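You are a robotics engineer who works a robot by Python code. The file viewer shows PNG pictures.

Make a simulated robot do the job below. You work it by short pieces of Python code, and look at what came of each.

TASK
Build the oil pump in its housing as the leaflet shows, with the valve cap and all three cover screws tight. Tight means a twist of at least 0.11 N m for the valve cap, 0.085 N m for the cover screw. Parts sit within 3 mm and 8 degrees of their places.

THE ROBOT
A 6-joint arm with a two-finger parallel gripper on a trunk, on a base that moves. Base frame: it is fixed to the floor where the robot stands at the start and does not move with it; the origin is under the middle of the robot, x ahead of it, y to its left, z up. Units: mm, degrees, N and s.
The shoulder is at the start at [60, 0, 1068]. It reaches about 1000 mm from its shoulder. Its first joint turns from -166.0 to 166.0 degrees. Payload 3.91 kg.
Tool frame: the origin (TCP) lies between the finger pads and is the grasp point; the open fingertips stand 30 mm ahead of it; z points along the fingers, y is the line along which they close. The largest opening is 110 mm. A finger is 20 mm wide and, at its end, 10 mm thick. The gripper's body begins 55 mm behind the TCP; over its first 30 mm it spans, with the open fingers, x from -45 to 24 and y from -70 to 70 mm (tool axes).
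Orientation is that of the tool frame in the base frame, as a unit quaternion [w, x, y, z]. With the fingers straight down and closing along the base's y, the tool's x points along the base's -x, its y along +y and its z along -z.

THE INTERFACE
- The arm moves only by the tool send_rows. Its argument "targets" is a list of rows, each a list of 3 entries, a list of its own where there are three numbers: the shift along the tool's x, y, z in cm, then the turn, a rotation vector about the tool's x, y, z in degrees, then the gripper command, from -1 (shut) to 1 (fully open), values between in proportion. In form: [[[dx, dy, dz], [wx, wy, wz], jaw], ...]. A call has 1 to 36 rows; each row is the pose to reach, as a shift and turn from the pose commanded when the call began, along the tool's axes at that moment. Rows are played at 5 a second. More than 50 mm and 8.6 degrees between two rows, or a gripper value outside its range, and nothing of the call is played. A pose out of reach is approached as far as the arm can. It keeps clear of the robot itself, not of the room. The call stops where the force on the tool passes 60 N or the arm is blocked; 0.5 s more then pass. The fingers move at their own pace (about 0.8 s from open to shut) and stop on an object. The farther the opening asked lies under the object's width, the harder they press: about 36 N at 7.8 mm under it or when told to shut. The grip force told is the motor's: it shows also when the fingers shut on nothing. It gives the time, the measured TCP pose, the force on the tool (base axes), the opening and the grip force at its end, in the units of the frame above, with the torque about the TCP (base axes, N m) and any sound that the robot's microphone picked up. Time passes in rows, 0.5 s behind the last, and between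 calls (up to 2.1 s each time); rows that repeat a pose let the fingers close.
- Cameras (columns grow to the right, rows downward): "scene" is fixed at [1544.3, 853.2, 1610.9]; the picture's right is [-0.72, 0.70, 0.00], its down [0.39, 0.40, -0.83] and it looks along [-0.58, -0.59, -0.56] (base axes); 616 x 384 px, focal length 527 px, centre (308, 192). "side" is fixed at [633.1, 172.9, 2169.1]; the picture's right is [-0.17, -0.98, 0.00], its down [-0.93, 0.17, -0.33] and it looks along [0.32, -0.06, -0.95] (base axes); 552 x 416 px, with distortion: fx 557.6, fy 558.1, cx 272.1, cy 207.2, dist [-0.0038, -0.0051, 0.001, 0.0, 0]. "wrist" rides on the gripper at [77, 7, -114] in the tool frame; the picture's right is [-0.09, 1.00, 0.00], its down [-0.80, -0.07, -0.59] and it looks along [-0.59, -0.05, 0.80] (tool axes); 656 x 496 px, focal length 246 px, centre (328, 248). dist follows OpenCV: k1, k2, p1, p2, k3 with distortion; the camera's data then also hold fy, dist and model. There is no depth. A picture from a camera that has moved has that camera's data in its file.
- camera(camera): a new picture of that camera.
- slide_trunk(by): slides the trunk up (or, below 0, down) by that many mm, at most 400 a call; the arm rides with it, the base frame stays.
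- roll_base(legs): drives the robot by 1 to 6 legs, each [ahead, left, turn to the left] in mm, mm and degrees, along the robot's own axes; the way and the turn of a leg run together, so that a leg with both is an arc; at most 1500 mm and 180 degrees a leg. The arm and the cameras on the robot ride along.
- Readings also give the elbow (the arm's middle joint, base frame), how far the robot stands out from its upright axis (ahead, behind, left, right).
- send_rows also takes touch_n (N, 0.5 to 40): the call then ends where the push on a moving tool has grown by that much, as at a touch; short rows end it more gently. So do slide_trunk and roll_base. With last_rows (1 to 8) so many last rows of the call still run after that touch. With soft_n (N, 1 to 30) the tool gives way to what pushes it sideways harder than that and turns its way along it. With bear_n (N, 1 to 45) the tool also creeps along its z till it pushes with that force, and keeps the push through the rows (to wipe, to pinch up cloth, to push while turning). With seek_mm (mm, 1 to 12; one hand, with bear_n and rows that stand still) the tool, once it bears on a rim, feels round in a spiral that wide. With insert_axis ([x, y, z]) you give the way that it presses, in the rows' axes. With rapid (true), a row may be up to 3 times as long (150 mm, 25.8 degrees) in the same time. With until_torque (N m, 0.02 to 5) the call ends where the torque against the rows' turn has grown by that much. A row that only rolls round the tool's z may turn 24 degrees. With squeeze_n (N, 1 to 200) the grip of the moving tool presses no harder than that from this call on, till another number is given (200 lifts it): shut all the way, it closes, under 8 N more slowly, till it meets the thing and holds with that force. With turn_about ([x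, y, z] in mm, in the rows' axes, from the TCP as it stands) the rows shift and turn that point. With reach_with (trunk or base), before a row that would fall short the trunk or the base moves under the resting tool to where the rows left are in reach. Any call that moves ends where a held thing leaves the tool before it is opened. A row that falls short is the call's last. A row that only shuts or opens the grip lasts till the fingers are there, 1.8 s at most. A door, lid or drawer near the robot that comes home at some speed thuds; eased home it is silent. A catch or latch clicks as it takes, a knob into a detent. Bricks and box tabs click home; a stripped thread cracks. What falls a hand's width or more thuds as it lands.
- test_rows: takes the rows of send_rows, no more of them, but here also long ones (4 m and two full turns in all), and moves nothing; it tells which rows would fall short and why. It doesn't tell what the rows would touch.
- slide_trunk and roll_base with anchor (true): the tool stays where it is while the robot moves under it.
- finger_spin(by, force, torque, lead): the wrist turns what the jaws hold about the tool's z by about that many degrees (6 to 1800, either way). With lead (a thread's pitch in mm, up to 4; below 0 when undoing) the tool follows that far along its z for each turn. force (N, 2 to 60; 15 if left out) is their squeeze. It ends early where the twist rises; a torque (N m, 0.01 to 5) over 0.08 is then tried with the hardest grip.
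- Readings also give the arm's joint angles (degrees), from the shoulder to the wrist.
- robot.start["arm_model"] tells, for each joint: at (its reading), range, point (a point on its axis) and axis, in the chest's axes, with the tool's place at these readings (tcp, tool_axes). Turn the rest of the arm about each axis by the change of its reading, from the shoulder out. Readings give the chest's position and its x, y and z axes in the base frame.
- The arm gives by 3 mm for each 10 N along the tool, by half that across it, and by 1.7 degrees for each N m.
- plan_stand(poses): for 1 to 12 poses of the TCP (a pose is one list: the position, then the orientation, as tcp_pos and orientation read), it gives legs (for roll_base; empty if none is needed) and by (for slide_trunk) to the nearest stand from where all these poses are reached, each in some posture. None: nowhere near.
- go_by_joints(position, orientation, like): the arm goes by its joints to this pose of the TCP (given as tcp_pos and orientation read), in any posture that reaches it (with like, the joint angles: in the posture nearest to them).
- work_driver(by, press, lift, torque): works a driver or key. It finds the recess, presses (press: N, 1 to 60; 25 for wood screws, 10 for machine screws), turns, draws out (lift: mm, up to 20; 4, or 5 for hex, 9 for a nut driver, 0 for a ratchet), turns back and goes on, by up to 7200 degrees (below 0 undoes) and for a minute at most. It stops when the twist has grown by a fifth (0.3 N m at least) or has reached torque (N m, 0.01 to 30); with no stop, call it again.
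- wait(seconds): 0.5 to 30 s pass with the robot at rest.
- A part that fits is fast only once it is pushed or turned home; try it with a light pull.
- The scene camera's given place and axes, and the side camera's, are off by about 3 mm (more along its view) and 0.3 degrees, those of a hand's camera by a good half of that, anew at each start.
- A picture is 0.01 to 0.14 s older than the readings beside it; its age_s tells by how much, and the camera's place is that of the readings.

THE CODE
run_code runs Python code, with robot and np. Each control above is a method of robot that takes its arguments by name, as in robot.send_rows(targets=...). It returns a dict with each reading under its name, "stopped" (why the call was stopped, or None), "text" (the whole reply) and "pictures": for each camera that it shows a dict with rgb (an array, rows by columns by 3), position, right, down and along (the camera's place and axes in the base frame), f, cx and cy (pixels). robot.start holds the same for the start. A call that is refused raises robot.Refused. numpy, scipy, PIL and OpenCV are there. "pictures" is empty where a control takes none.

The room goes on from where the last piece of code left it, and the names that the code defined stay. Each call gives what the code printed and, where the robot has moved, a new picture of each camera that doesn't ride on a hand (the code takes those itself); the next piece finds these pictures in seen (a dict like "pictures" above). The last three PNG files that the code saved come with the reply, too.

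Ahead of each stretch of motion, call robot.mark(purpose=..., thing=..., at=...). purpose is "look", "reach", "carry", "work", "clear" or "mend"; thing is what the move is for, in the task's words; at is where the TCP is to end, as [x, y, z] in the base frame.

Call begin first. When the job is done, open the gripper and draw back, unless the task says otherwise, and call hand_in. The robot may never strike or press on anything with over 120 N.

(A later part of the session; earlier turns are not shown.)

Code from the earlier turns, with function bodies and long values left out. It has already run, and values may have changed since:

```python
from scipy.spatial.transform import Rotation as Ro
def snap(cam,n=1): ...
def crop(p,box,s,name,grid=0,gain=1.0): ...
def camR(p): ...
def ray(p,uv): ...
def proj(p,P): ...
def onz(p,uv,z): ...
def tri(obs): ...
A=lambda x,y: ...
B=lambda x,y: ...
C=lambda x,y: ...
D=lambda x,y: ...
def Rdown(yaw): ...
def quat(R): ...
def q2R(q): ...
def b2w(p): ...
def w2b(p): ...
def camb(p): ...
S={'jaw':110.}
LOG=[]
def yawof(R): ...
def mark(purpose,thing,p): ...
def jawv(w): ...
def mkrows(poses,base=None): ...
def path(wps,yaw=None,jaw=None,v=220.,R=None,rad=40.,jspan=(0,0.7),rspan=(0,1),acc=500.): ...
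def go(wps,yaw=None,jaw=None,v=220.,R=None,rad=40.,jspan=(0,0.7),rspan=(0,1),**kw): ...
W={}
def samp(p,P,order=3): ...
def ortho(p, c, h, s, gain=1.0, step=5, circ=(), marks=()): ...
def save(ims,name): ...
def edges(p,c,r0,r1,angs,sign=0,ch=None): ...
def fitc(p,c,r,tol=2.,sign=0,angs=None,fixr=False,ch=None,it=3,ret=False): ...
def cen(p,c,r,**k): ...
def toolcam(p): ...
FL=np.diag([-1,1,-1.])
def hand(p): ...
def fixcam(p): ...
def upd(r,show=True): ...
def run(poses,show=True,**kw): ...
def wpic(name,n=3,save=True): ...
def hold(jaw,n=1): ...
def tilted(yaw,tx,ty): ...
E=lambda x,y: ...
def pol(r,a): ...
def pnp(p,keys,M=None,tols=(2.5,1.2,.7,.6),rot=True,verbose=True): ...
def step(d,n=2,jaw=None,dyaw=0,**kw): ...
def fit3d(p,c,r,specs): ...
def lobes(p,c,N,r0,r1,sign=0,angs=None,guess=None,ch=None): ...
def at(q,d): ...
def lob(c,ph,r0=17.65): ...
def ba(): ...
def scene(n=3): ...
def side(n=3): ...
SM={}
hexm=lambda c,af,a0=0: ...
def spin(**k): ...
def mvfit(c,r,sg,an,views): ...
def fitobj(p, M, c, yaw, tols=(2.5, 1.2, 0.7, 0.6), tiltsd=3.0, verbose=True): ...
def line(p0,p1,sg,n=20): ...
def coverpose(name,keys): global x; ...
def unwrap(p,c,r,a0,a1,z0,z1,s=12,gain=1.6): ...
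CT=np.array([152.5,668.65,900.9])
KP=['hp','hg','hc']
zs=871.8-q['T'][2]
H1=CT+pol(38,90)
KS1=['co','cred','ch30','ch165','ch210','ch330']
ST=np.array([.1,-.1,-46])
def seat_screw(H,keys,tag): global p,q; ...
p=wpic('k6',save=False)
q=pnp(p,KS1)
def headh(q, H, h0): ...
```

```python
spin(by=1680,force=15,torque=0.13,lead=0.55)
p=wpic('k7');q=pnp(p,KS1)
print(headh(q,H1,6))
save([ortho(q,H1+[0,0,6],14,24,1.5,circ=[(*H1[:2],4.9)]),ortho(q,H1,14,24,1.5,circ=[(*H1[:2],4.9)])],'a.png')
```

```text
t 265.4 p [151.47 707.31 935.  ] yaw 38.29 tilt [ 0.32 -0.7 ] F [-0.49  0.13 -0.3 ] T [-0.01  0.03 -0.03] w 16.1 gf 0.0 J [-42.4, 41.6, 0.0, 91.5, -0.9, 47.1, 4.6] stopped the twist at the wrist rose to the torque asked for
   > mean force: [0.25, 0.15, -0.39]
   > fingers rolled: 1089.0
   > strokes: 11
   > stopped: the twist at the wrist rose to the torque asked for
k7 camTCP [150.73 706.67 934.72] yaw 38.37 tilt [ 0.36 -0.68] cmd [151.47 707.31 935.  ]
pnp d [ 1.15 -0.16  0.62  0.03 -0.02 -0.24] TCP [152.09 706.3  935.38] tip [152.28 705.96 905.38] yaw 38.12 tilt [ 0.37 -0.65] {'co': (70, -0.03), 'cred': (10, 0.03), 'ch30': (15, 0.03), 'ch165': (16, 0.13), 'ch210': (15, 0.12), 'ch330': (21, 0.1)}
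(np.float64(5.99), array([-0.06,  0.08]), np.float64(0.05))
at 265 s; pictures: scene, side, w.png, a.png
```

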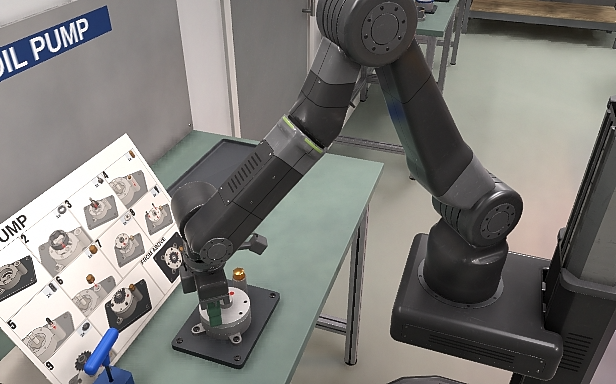

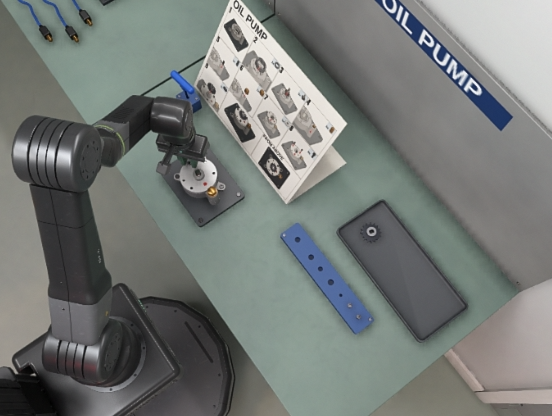

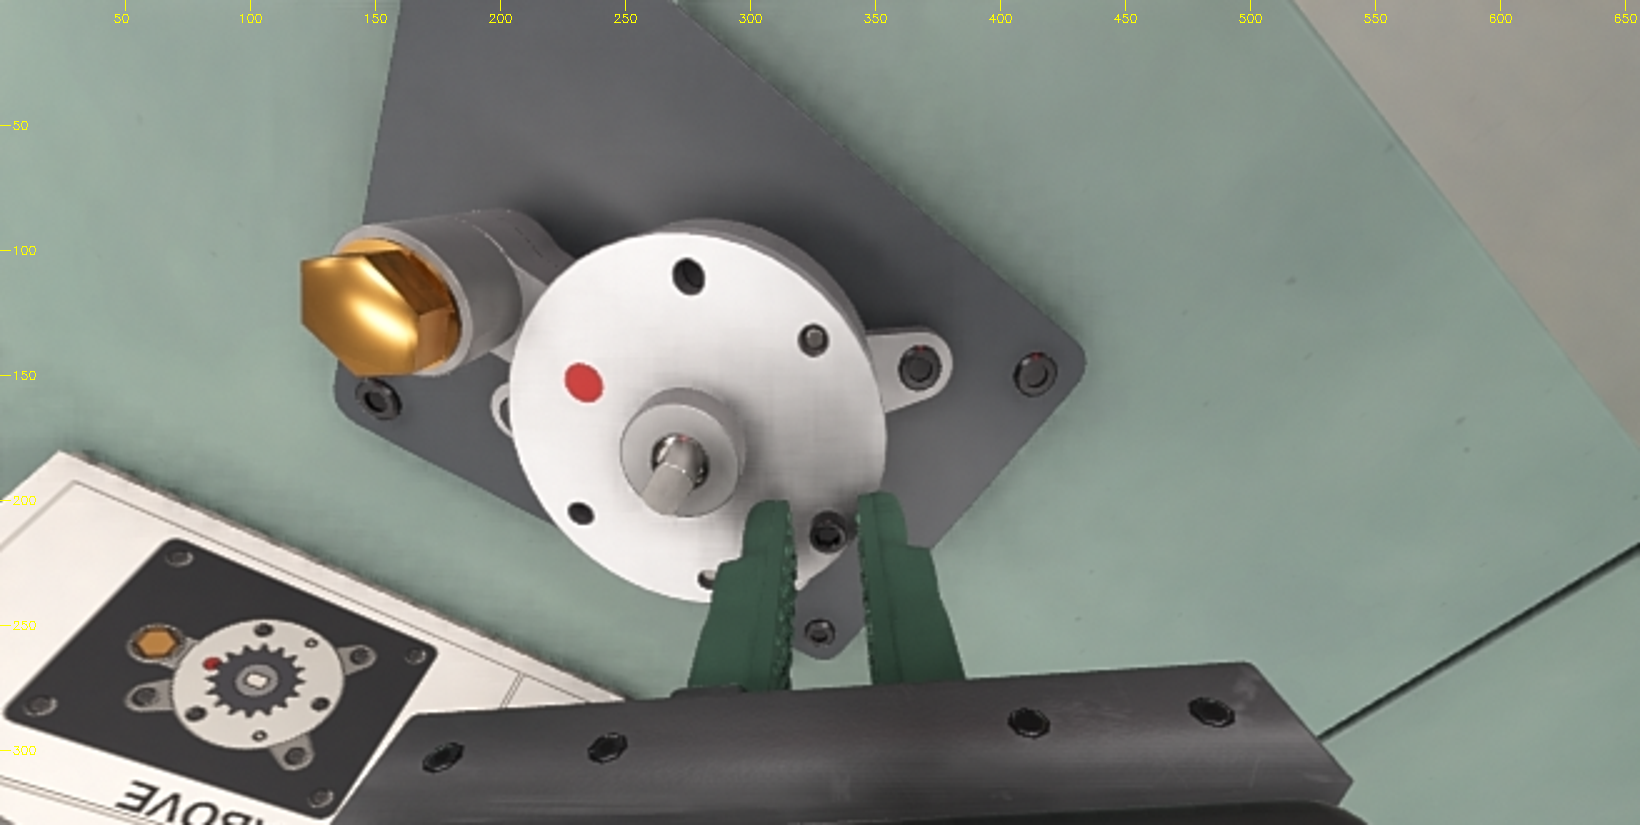

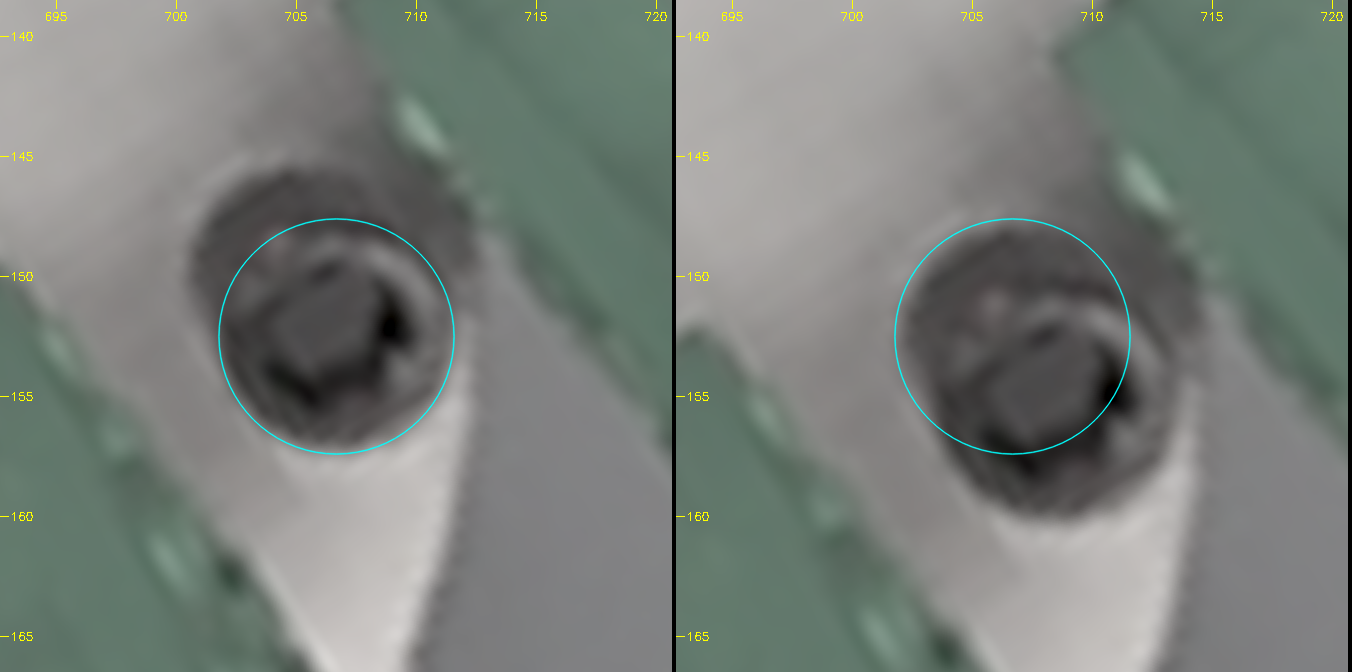

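```python
S['p']=q['T'].copy();S['R']=tilted(38.2,.35,-.68)
def tq(n=6):
    v=[upd(robot.wait(seconds=.5),False)['ft_torque'][2] for i in range(n)];print('Tz',v,round(np.mean(v),3));return np.mean(v)
print('idle Tz',np.mean([l['ft_torque'][2] for l in LOG]),np.std([l['ft_torque'][2] for l in LOG]))
mark('work','cover screw',S['p'])
Rz=lambda a:Ro.from_euler('z',a,degrees=True).as_matrix()
run(hold(0,5)+[(S['p'],Rz(-a)@S['R'],0) for a in(1,2,3,4)],squeeze_n=30)
tq(4)
p=wpic('k8',save=False);q8=pnp(p,KS1)
save([ortho(q,H1+[0,0,6],8,40,2),ortho(q8,H1+[0,0,6],8,40,2)],'a.png')
```

```text
idle Tz 0.0016363636363636365 0.022463193034880726
t 267.8 p [151.06 707.62 934.9 ] yaw 34.63 tilt [ 0.21 -0.63] F [-0.68  1.56  0.1 ] T [0.04 0.   0.09] w 8.6 gf 28.7 J [-42.4, 41.6, 0.0, 91.5, -0.8, 47.0, 8.3] stopped None
Tz [0.06, 0.04, 0.05, 0.04] 0.048
k8 camTCP [151.66 706.46 934.75] yaw 34.39 tilt [ 0.32 -0.65] cmd [152.09 706.3  935.38]
pnp d [-0.2   0.41  0.56  0.03 -0.01 -0.25] TCP [151.64 706.64 935.35] tip [151.81 706.31 905.35] yaw 34.14 tilt [ 0.32 -0.62] {'co': (71, -0.04), 'cred': (8, -0.0), 'ch30': (23, 0.1), 'ch165': (19, 0.1), 'ch210': (15, 0.15), 'ch330': (24, 0.05)}
at 270 s; pictures: scene, side, a.png
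```

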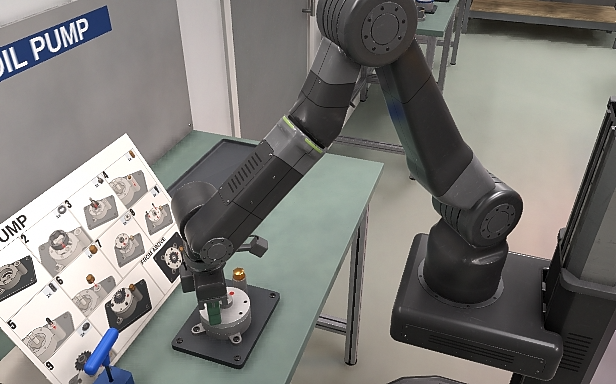

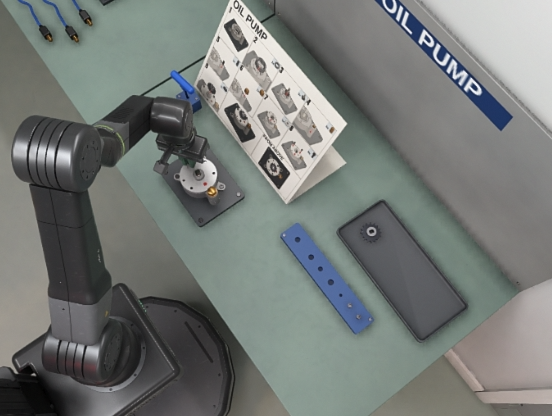

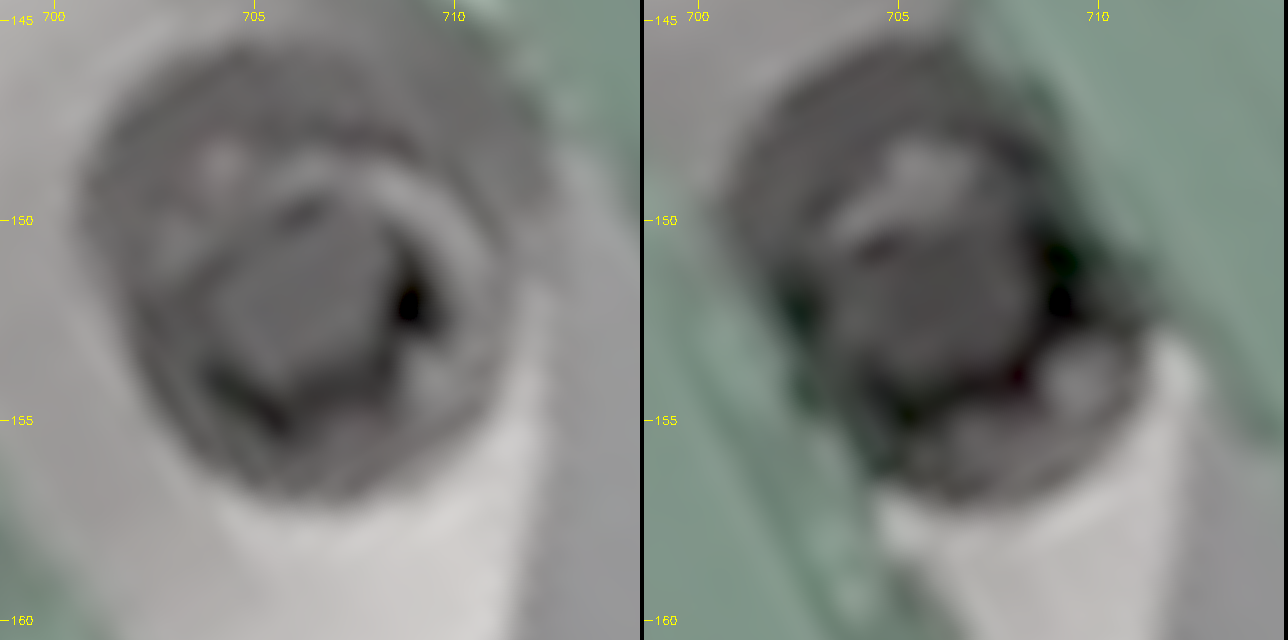

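```python
run([(S['p'],Rz(-a)@S['R'],0) for a in(2,4,6,8,10,12)],squeeze_n=200)
tq(4)
p=wpic('k9',save=False);q9=pnp(p,KS1)
save([ortho(q,H1+[0,0,6],8,30,2),ortho(q8,H1+[0,0,6],8,30,2),ortho(q9,H1+[0,0,6],8,30,2)],'a.png')
```

```text
t 271.2 p [151.06 707.62 934.9 ] yaw 22.59 tilt [ 0.05 -0.89] F [-0.85 -0.14  2.1 ] T [0.06 0.01 0.09] w 8.8 gf 29.3 J [-42.4, 41.7, 0.0, 91.4, -0.7, 47.3, 20.2] stopped None
Tz [0.06, 0.04, 0.02, 0.0] 0.03
k9 camTCP [151.74 705.36 934.57] yaw 22.59 tilt [ 0.11 -0.69] cmd [152.09 706.3  935.38]
pnp d [-0.3   1.69  0.54  0.04 -0.05 -0.29] TCP [151.65 706.76 935.19] tip [151.73 706.42 905.2 ] yaw 22.30 tilt [ 0.16 -0.65] {'co': (71, -0.0), 'cred': (8, -0.03), 'ch30': (12, -0.06), 'ch165': (17, 0.15), 'ch210': (20, 0.1), 'ch330': (24, -0.01)}
at 273 s; pictures: scene, side, a.png
```

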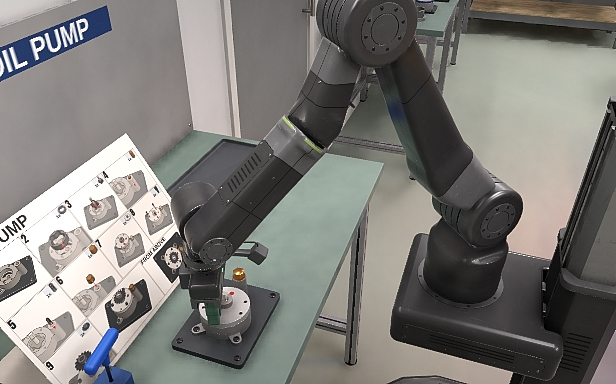

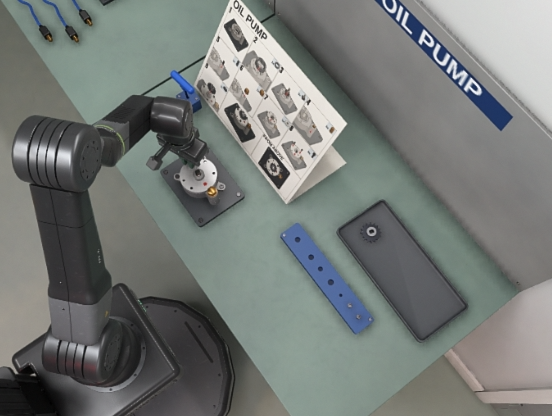

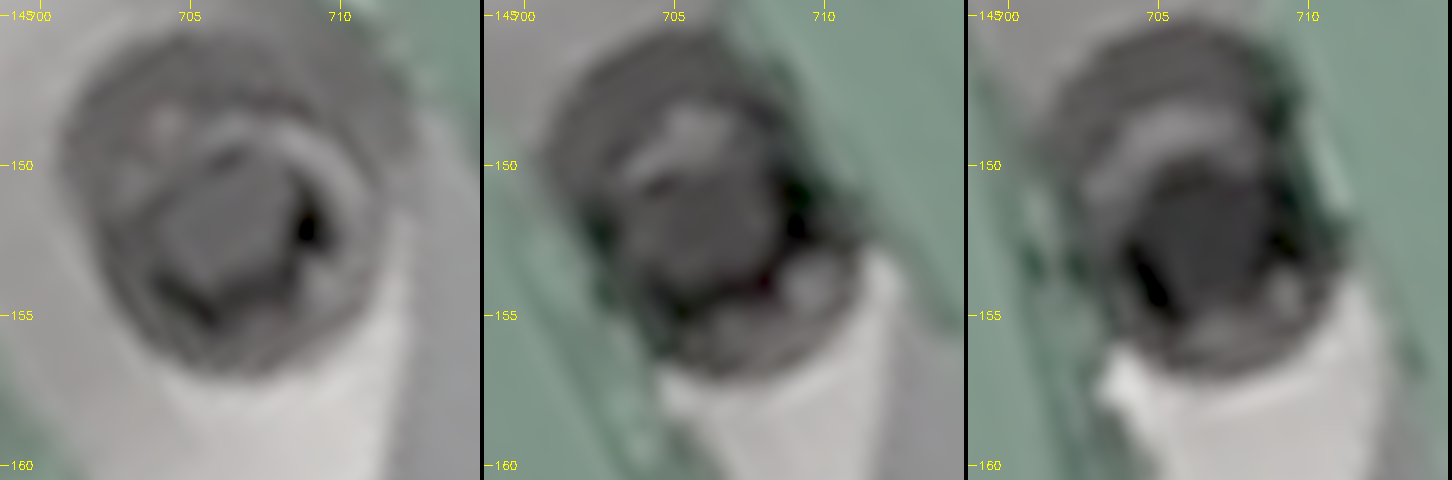

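```python
r=run([(S['p'],Rz(-a)@S['R'],0) for a in(5,11,17,23,29,35,41,47)],squeeze_n=36,until_torque=0.16)
p=wpic('k10',save=False);q10=pnp(p,KS1)
print(headh(q10,H1,6))
save([ortho(q,H1+[0,0,6],8,30,2),ortho(q9,H1+[0,0,6],8,30,2),ortho(q10,H1+[0,0,6],8,30,2)],'a.png')
```

```text
t 275.6 p [151.74 706.73 934.6 ] yaw -24.84 tilt [-0.61 -0.34] F [-0.23  1.79  0.2 ] T [ 0.07 -0.01  0.09] w 8.7 gf 28.1 J [-42.0, 41.8, 0.0, 91.0, 0.2, 47.8, 66.6] stopped None
k10 camTCP [151.1  705.43 933.98] yaw -24.72 tilt [-0.65 -0.34] cmd [152.09 706.3  935.38]
pnp d [ 1.29  1.97  0.83  0.03 -0.1  -0.24] TCP [152.43 707.19 934.9 ] tip [152.14 707.03 904.9 ] yaw -24.95 tilt [-0.55 -0.3 ] {'co': (57, -0.06), 'cred': (17, -0.01), 'ch30': (19, -0.01), 'ch165': (15, 0.03), 'ch210': (24, 0.03), 'ch330': (1, 0.39)}
(np.float64(5.97), array([0.04, 0.09]), np.float64(0.05))
at 276 s; pictures: scene, side, a.png
```

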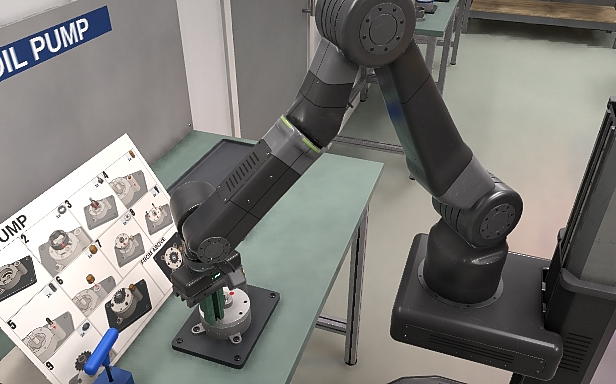

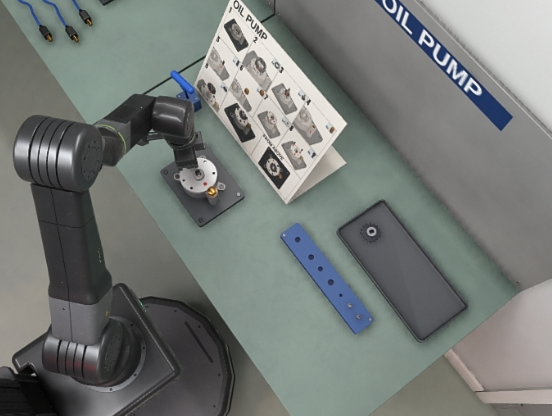

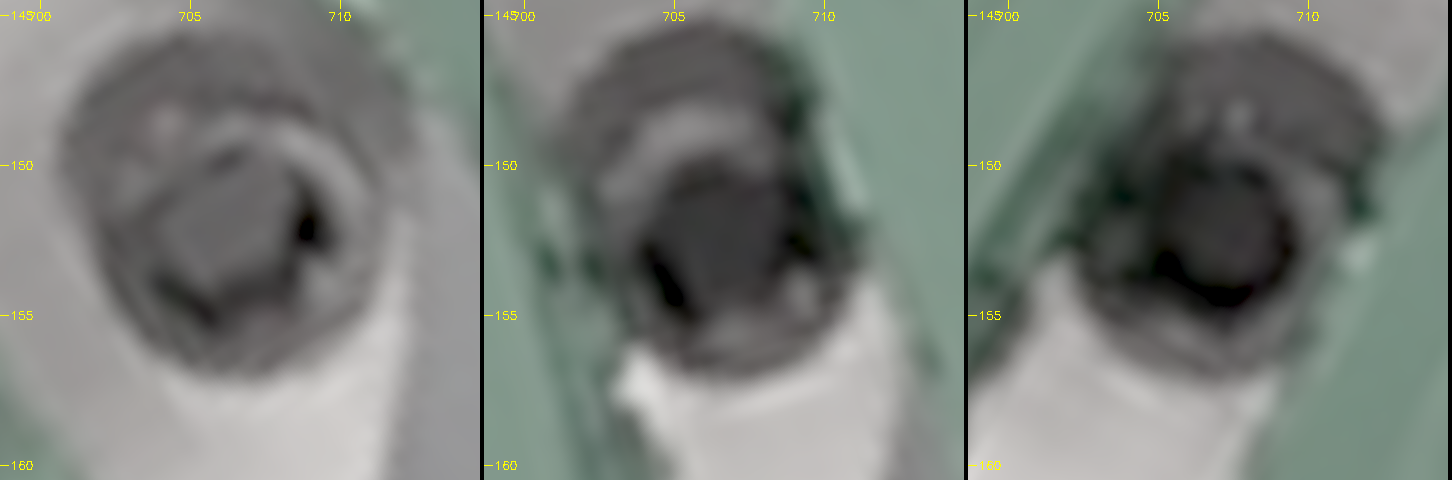

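```python
q=q10;S['p']=q['T'].copy();S['R']=tilted(-24.9,-.5,-.42)
def fetch_screw(y,tag,jaw0=16):
    global p,q,zs
    mark('clear','cover screw',S['p']+[0,0,45])
    run((hold(jaw0,2) if S['jaw']<12 else [])+path([S['p']+[0,0,45]],jaw=jaw0,v=150,R=S['R']))
    tg=np.array([257.3,y,898.1])
    mark('reach','cover screw',tg)
    go([[200,520,980],[257,y+8,945],[257.3,y,912]],yaw=0,jaw=19,jspan=(.3,1),rad=50)
    p=wpic(tag+'1',save=False);q=pnp(p,KP,SM);S['p']=q['T'].copy()
    a_=ortho(q,[257.3,y,871.8],12,16,1.5,circ=[(257.3,y,4.8)])
    if np.linalg.norm(S['p']-S['pm'])>3.5: save([a_],'a.png');return
    run(path([tg+[0,0,7],tg],yaw=0,jaw=16,v=60))
    p=wpic(tag+'2',save=False);q=pnp(p,KP,SM,verbose=False);e=tg-q['T'];print(e);S['p']=q['T'].copy()
    b=S['p']+(e*.7 if np.abs(e).max()>.5 else 0)
    r=run([(b,S['R'],0)]*5,squeeze_n=20)
    p=wpic(tag+'3',save=False);q=pnp(p,KP,SM);zs=871.8-q['T'][2];print(zs);S['p']=q['T'].copy()
    save([a_,ortho(hand(p),[0,0,zs],14,24,1.5,circ=[(0,0,5)])],'a.png')
fetch_screw(199.7,'l')
```

```text
t 277.4 p [150.4  705.38 980.2 ] yaw -24.84 tilt [-0.61 -0.34] F [-0.04 -0.09 -0.1 ] T [ 0.03 -0.    0.01] w 15.6 gf 0.0 J [-42.1, 37.1, 0.0, 89.5, 0.2, 53.9, 66.7] stopped None
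t 281.5 p [258.33 199.94 910.9 ] yaw -0.06 tilt [ 0.06 -0.1 ] F [ 0.32 -0.71  0.8 ] T [-0.03 -0.02  0.01] w 19.5 gf 0.1 J [18.0, 50.5, 0.0, 77.8, -0.1, 51.5, -18.0] stopped None
l1 camTCP [258.82 198.9  911.11] yaw -0.01 tilt [ 0.07 -0.17] cmd [257.3 199.7 912. ]
pnp d [-0.15  0.63 -0.31 -0.05 -0.02  0.08] TCP [258.73 199.54 910.84] tip [258.77 199.43 880.84] yaw 0.06 tilt [ 0.09 -0.21] {'hp': (36, -0.03), 'hg': (36, -0.06), 'hc': (35, -0.01)}
t 282.5 p [255.74 199.21 899.3 ] yaw -0.06 tilt [0. 0.] F [ 0.01 -1.12 -0.5 ] T [-0.01  0.03 -0.01] w 15.5 gf 0.1 J [18.1, 51.5, 0.0, 78.4, -0.1, 49.9, -18.1] stopped None
l2 camTCP [255.74 199.8  898.02] yaw -0.06 tilt [-0.06  0.01] cmd [257.3 199.7 898.1]
[1.01 0.22 0.2 ]
t 284.1 p [258.24 198.87 899.2 ] yaw 0.10 tilt [-0.22  0.13] F [ 0.09  0.18 -0.5 ] T [0.01 0.03 0.01] w 8.5 gf 25.5 J [18.1, 51.7, 0.0, 77.9, 0.0, 50.5, -18.1] stopped None
   > mean force: [-0.26, -0.03, 0.08]
l3 camTCP [258.27 199.82 899.11] yaw 0.13 tilt [-0.22 -0.02] cmd [257.   199.63 898.04]
pnp d [ 0.07 -0.55 -0.76 -0.01 -0.03 -0.04] TCP [258.39 199.21 898.39] tip [258.29 199.19 868.39] yaw 0.09 tilt [-0.19 -0.03] {'hp': (35, -0.05), 'hg': (36, -0.06), 'hc': (36, -0.01)}
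-26.58583201654028
at 284 s; pictures: scene, side, a.png
```

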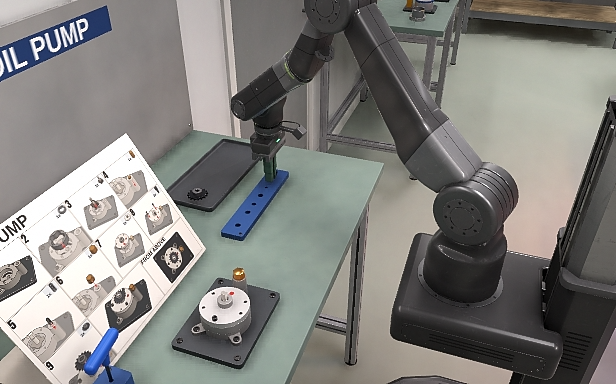

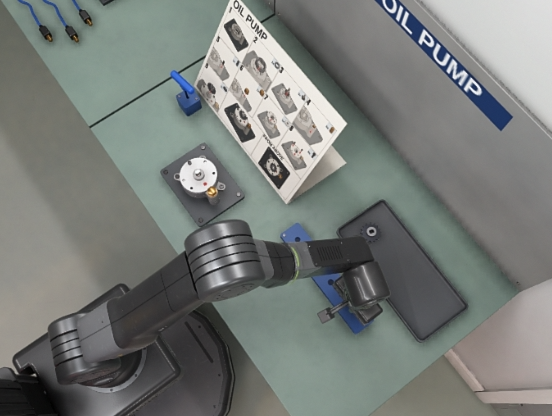

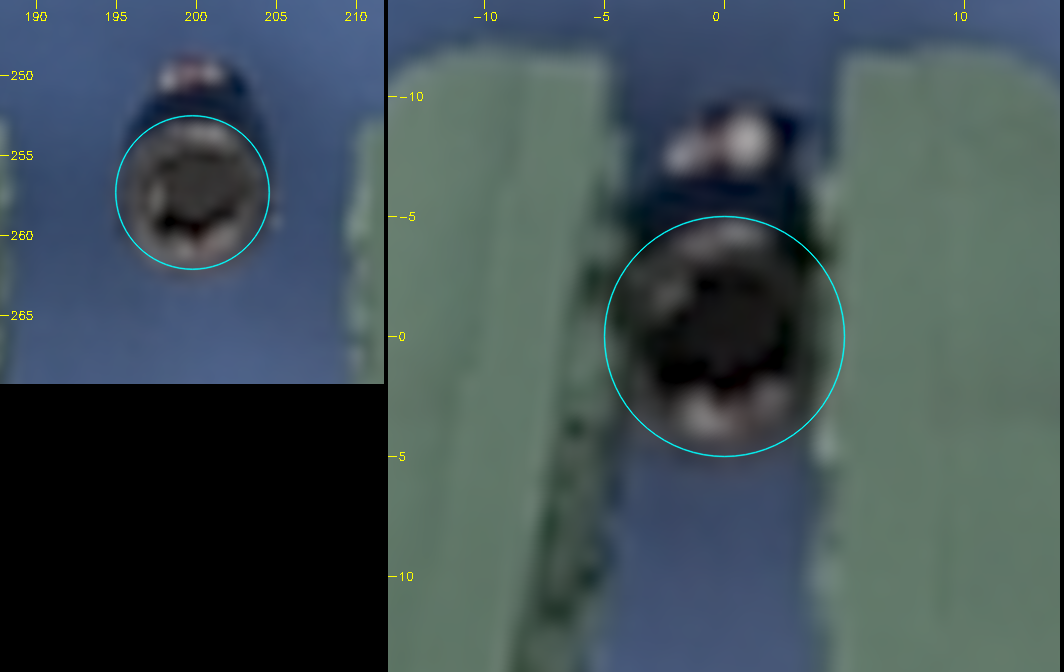

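```python
H2=CT+pol(38,210)
mark('carry','cover screw',H2+[0,0,36])
go([S['p']+[0,0,70],H2+[18,-70,98],H2+[0,0,90],H2+[0,0,55]],yaw=22,rad=35,rspan=(.1,.85))
KS2=['co','cred','ch165']
p=wpic('l4',save=False);q=pnp(p,KS2);print(at(q,[0,0,-46])-H2)
crop(p,(240,150,440,280),6,'b.png',10,gain=1.1)
save([ortho(hand(p),[0,0,zs],14,24,1.5,circ=[(0,0,5)]),ortho(hand(p),[0,0,zs-19.8],14,24,1.5,circ=[(0,0,3)])],'a.png')
```

```text
t 288.2 p [118.24 649.33 955.7 ] yaw 21.97 tilt [-0.25 -0.07] F [-0.4   0.09  0.  ] T [0.01 0.02 0.  ] w 8.5 gf 24.9 J [-39.4, 34.0, 0.0, 100.9, 0.1, 45.2, 17.3] stopped None
l4 camTCP [117.01 649.   957.28] yaw 22.02 tilt [-0.15 -0.09] cmd [119.59 649.65 955.9 ]
pnp d [ 1.08  1.46 -0.1  -0.04  0.04 -0.08] TCP [118.05 650.27 957.11] tip [117.95 650.2  927.11] yaw 21.94 tilt [-0.19 -0.13] {'co': (54, -0.0), 'ch165': (14, -0.01)}
[-1.69  0.52 10.21]
at 288 s; pictures: scene, side, b.png, a.png
```

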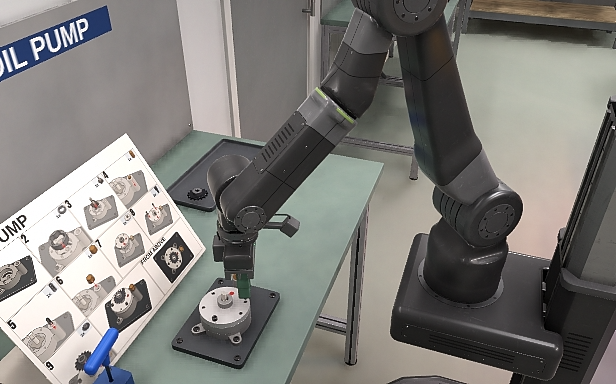

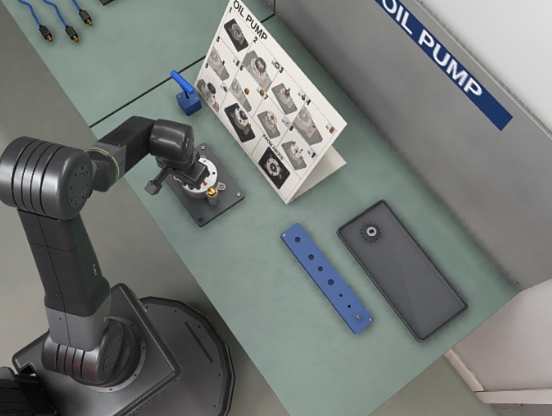

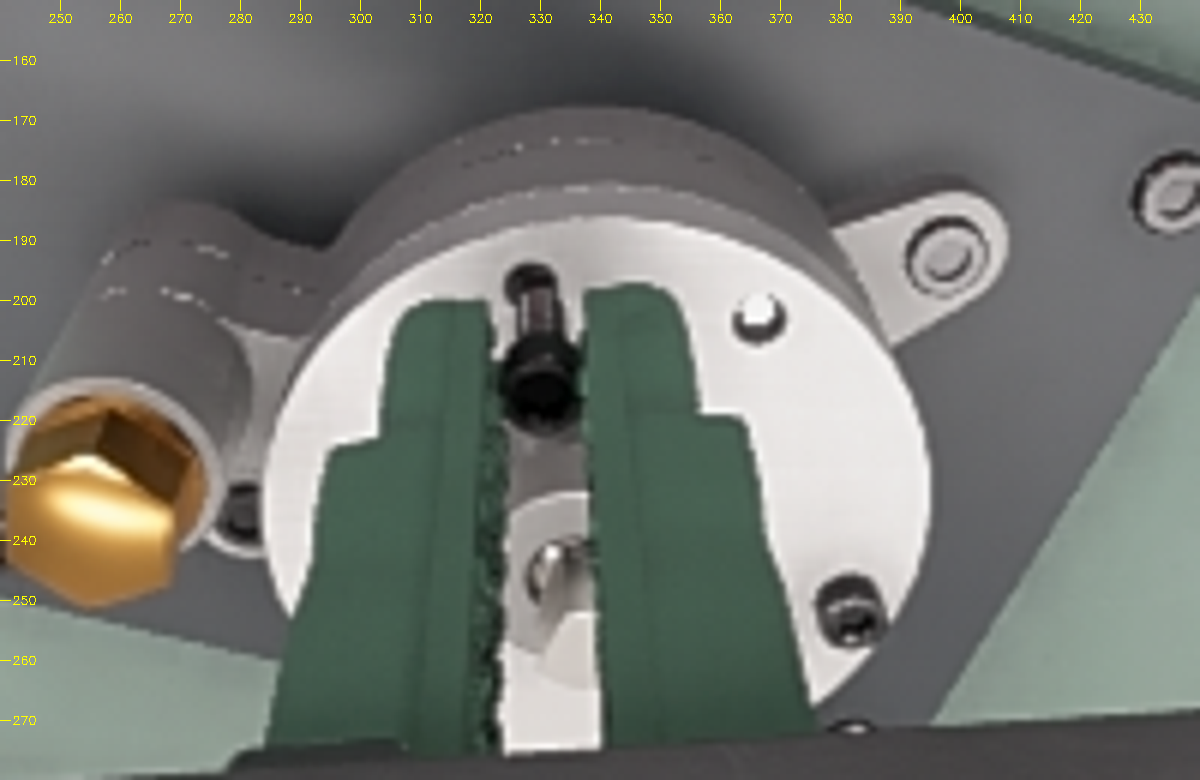

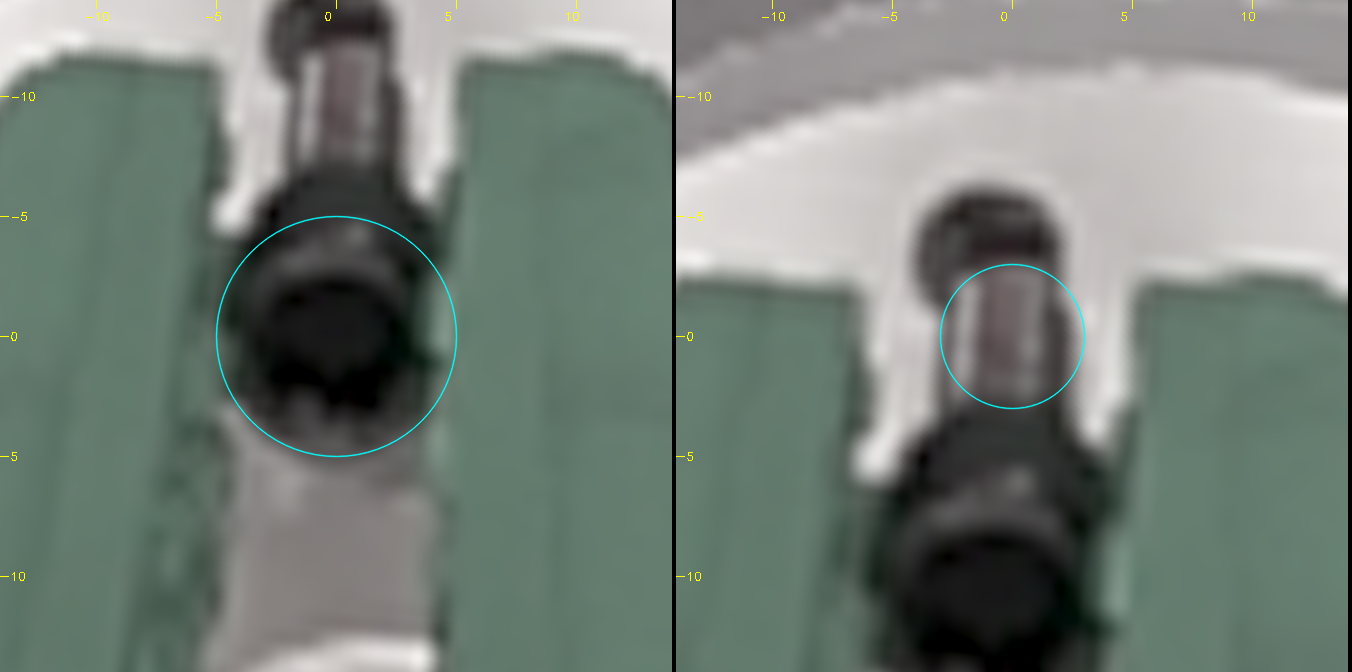

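```python
ST=np.array([-.3,-.1,-46.4]);KS2=['co','ch165','lug']
seat_screw(H2,KS2,'l5')
print(headh(q,H2,10.5))
```

```text
t 289.3 p [119.13 648.66 948.5 ] yaw 21.97 tilt [-0.33 -0.15] F [-0.89 -0.67  0.1 ] T [-0.03 -0.03  0.01] w 8.5 gf 25.1 J [-39.3, 35.1, 0.0, 101.0, 0.1, 44.1, 17.1] stopped None
l5a0 camTCP [120.18 649.24 947.75] yaw 22.09 tilt [-0.16 -0.11] cmd [119.98 649.96 949.1 ]
tip [-0.34  0.    1.59]
t 291.4 p [119.36 649.33 937.5 ] yaw 21.97 tilt [-0.32  0.01] F [-0.46  2.46 -0.4 ] T [ 0.05 -0.01  0.01] w 8.5 gf 25.2 J [-39.2, 36.4, 0.0, 101.4, 0.2, 42.3, 16.9] stopped stopped in row 8: the force on the tool changed by as much as was asked; the commanded pose now lies on the row's line, as far along as the tool got
   > stopped in row 8: the force on the tool changed by as much as was asked; the commanded pose now lies on the row's line, as far along as the tool got
   (resynced)
l5b camTCP [118.82 648.99 936.19] yaw 22.06 tilt [-0.22 -0.08] cmd [119.36 649.33 937.5 ]
pnp d [ 0.69  1.    1.37 -0.07 -0.06 -0.04] TCP [119.65 649.8  937.6 ] tip [119.57 649.72 907.61] yaw 22.02 tilt [-0.16 -0.15] {'co': (41, -0.03), 'ch165': (15, 0.04), 'lug': (26, 0.06)}
tip [-0.31 -0.18 -9.69]
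(np.float64(10.29), array([ 0.03, -0.06]), np.float64(0.04))
at 291 s; pictures: scene, side, a.png
```

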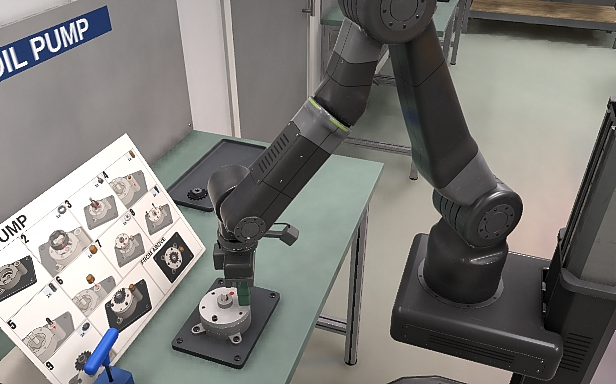

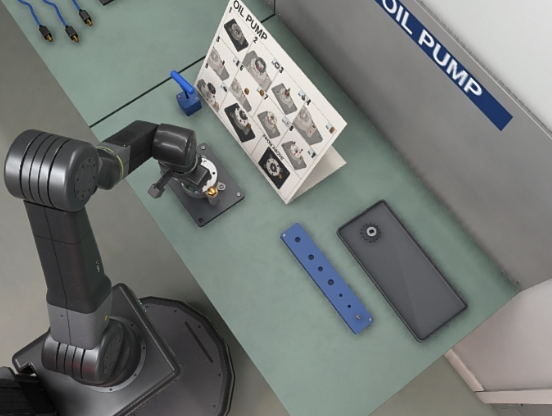

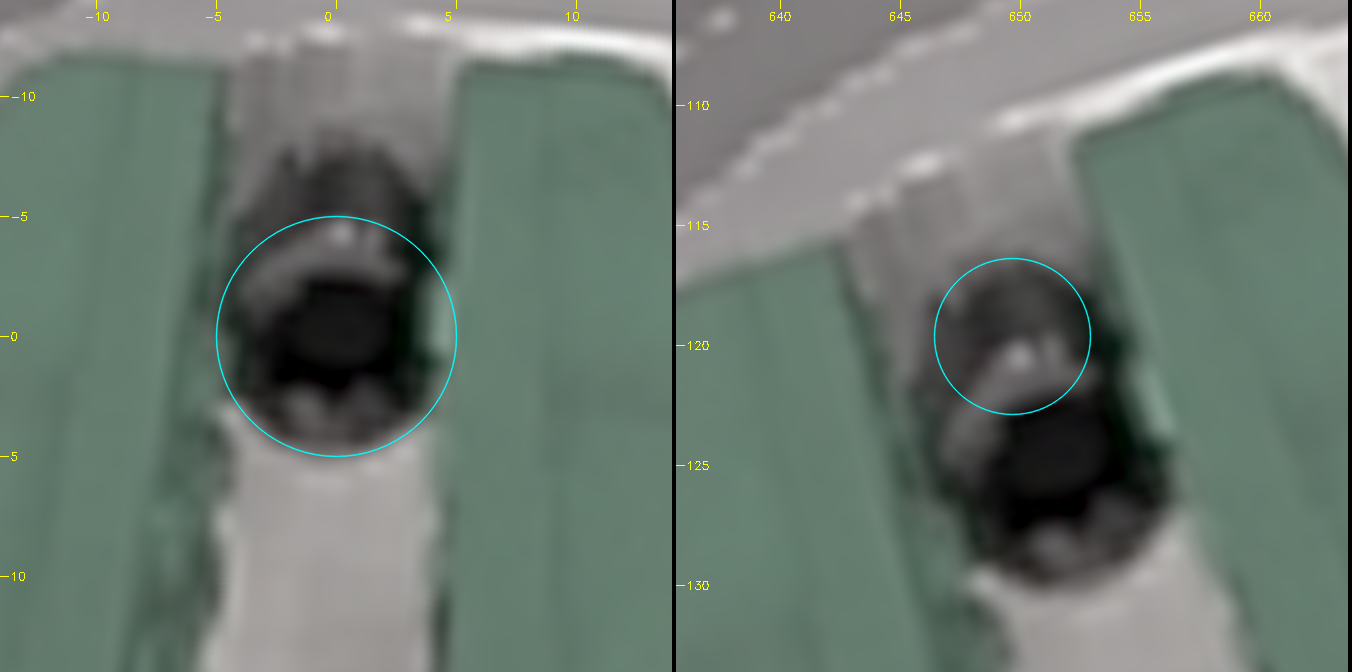

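```python
mark('work','cover screw',S['p']+[0,0,-4])
spin(by=1800,force=15,torque=0.135,lead=0.85)
p=wpic('l7',save=False);q=pnp(p,KS2+['cred'])
print(headh(q,H2,6))
crop(p,(200,120,480,290),5,'b.png',10,gain=1.1)
save([ortho(q,H2+[0,0,6],14,24,1.5,circ=[(*H2[:2],4.9)]),ortho(q,H2,14,24,1.5,circ=[(*H2[:2],4.9)])],'a.png')
```

```text
t 349.0 p [118.6  649.15 934.  ] yaw -108.96 tilt [-0.63 -0.61] F [-0.4   0.31 -0.2 ] T [-0.   -0.01 -0.03] w 15.7 gf 0.0 J [-39.4, 37.0, 0.0, 101.3, -0.2, 42.4, 148.5] stopped None
   > mean force: [-0.08, -0.24, -0.83]
   > fingers rolled: 1570.0
   > strokes: 10
l7 camTCP [119.12 649.9  932.64] yaw -108.90 tilt [-0.54 -0.6 ] cmd [118.6  649.15 934.  ]
pnp d [ 0.85  0.97  1.23 -0.06 -0.03  0.03] TCP [120.06 650.73 933.94] tip [119.8  650.39 903.94] yaw -108.87 tilt [-0.51 -0.66] {'co': (68, -0.04), 'ch165': (16, 0.15), 'lug': (26, 0.07), 'cred': (10, 0.01)}
(np.float64(6.4), array([-0.44,  0.16]), np.float64(0.1))
at 349 s; pictures: scene, side, b.png, a.png
```

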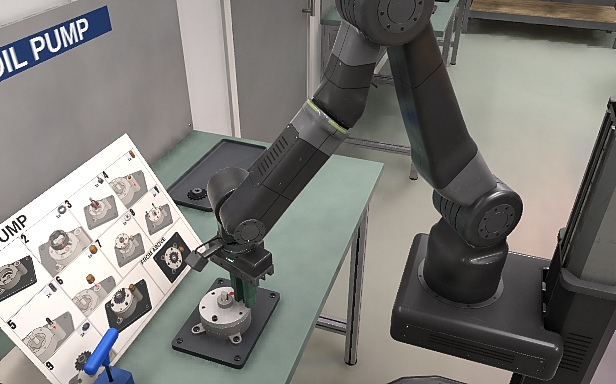

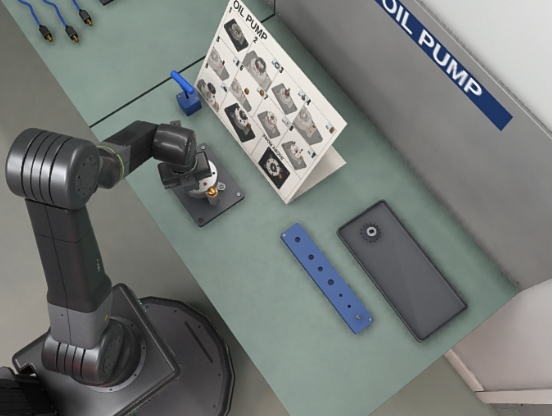

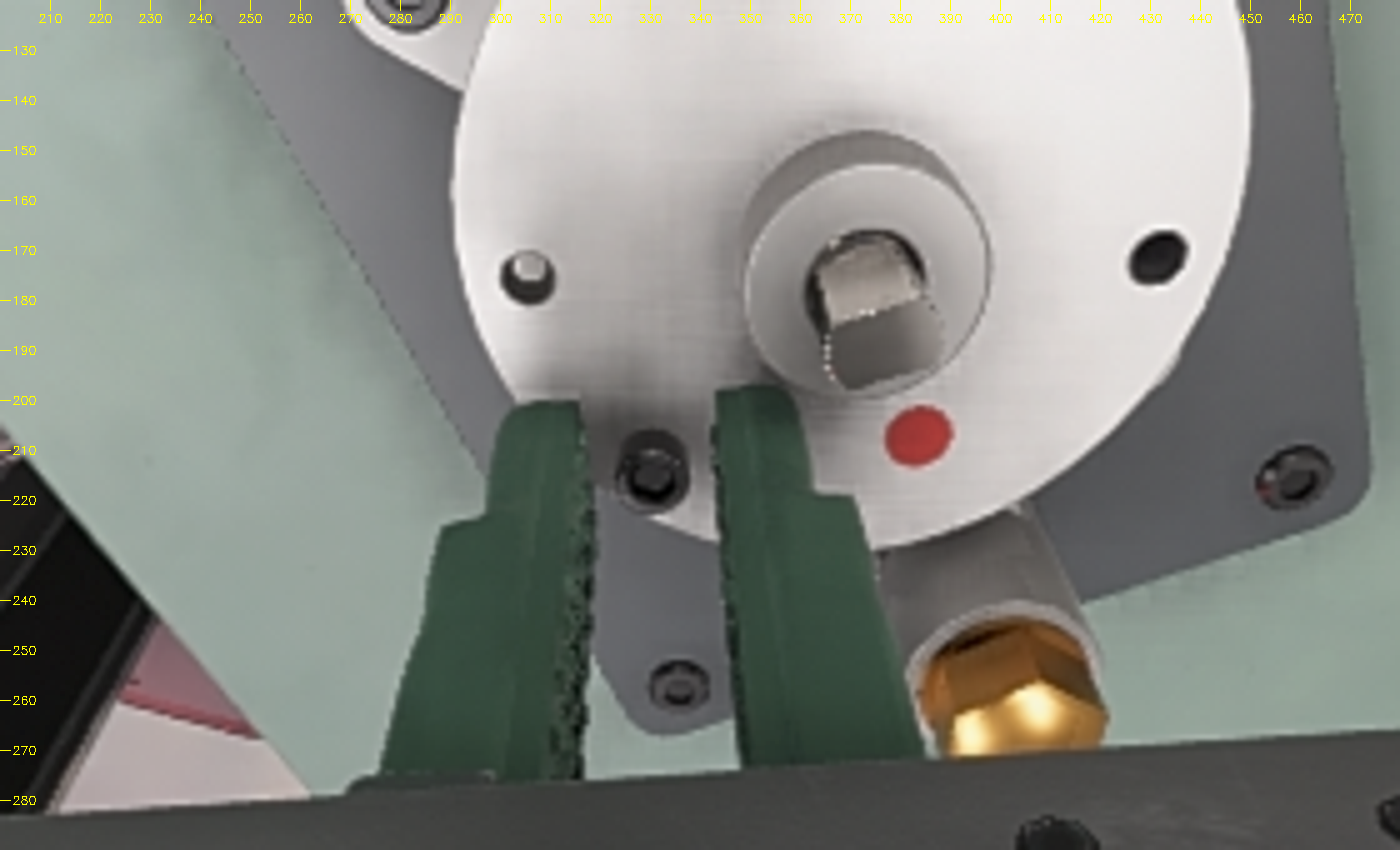

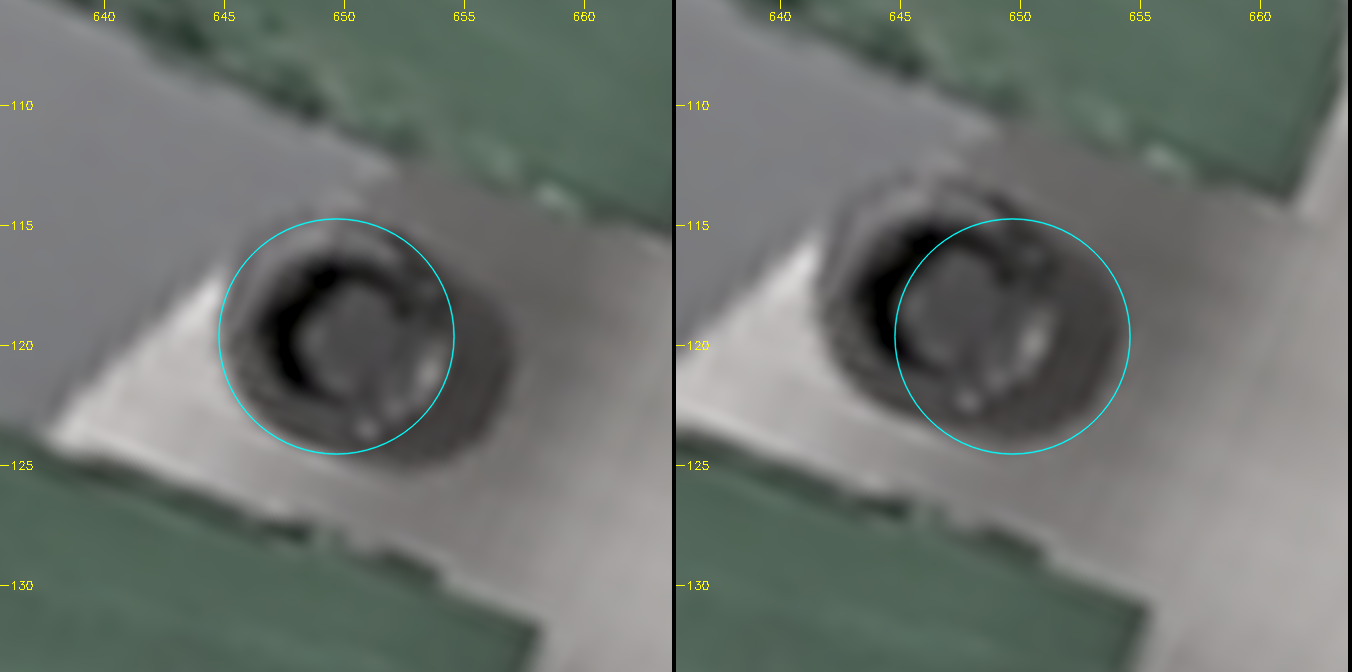

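```python
spin(by=480,force=15,torque=0.135,lead=0.7)
p=wpic('l8',save=False);q=pnp(p,KS2+['cred'])
print(headh(q,H2,6))
crop(p,(200,120,480,290),5,'b.png',10,gain=1.1)
save([ortho(q,H2+[0,0,6],14,24,1.5,circ=[(*H2[:2],4.9)]),ortho(q,H2,14,24,1.5,circ=[(*H2[:2],4.9)])],'a.png')
```

```text
t 394.9 p [116.72 639.26 935.1 ] yaw -108.61 tilt [-1.03 -0.69] F [-1.16 -0.77  0.5 ] T [0.01 0.02 0.08] w 8.6 gf 21.3 J [-39.2, 36.6, 0.0, 102.0, 0.1, 42.6, 147.3] stopped the arm has no room for the strokes
   > fingers rolled: 327.0
   > strokes: 9
   > stopped: the arm has no room for the strokes
l8 camTCP [116.07 641.25 933.96] yaw -108.57 tilt [-0.92 -0.76] cmd [116.72 639.26 935.1 ]
pnp d [ 1.07  0.78  0.56 -0.06  0.01  0.07] TCP [117.22 641.88 934.6 ] tip [116.73 641.45 904.61] yaw -108.51 tilt [-0.93 -0.82] {'co': (73, -0.04), 'ch165': (21, 0.15), 'lug': (25, 0.03), 'cred': (10, -0.02)}
(np.float64(5.38), array([-0.31,  0.1 ]), np.float64(0.05))
at 395 s; pictures: scene, side, b.png, a.png
```

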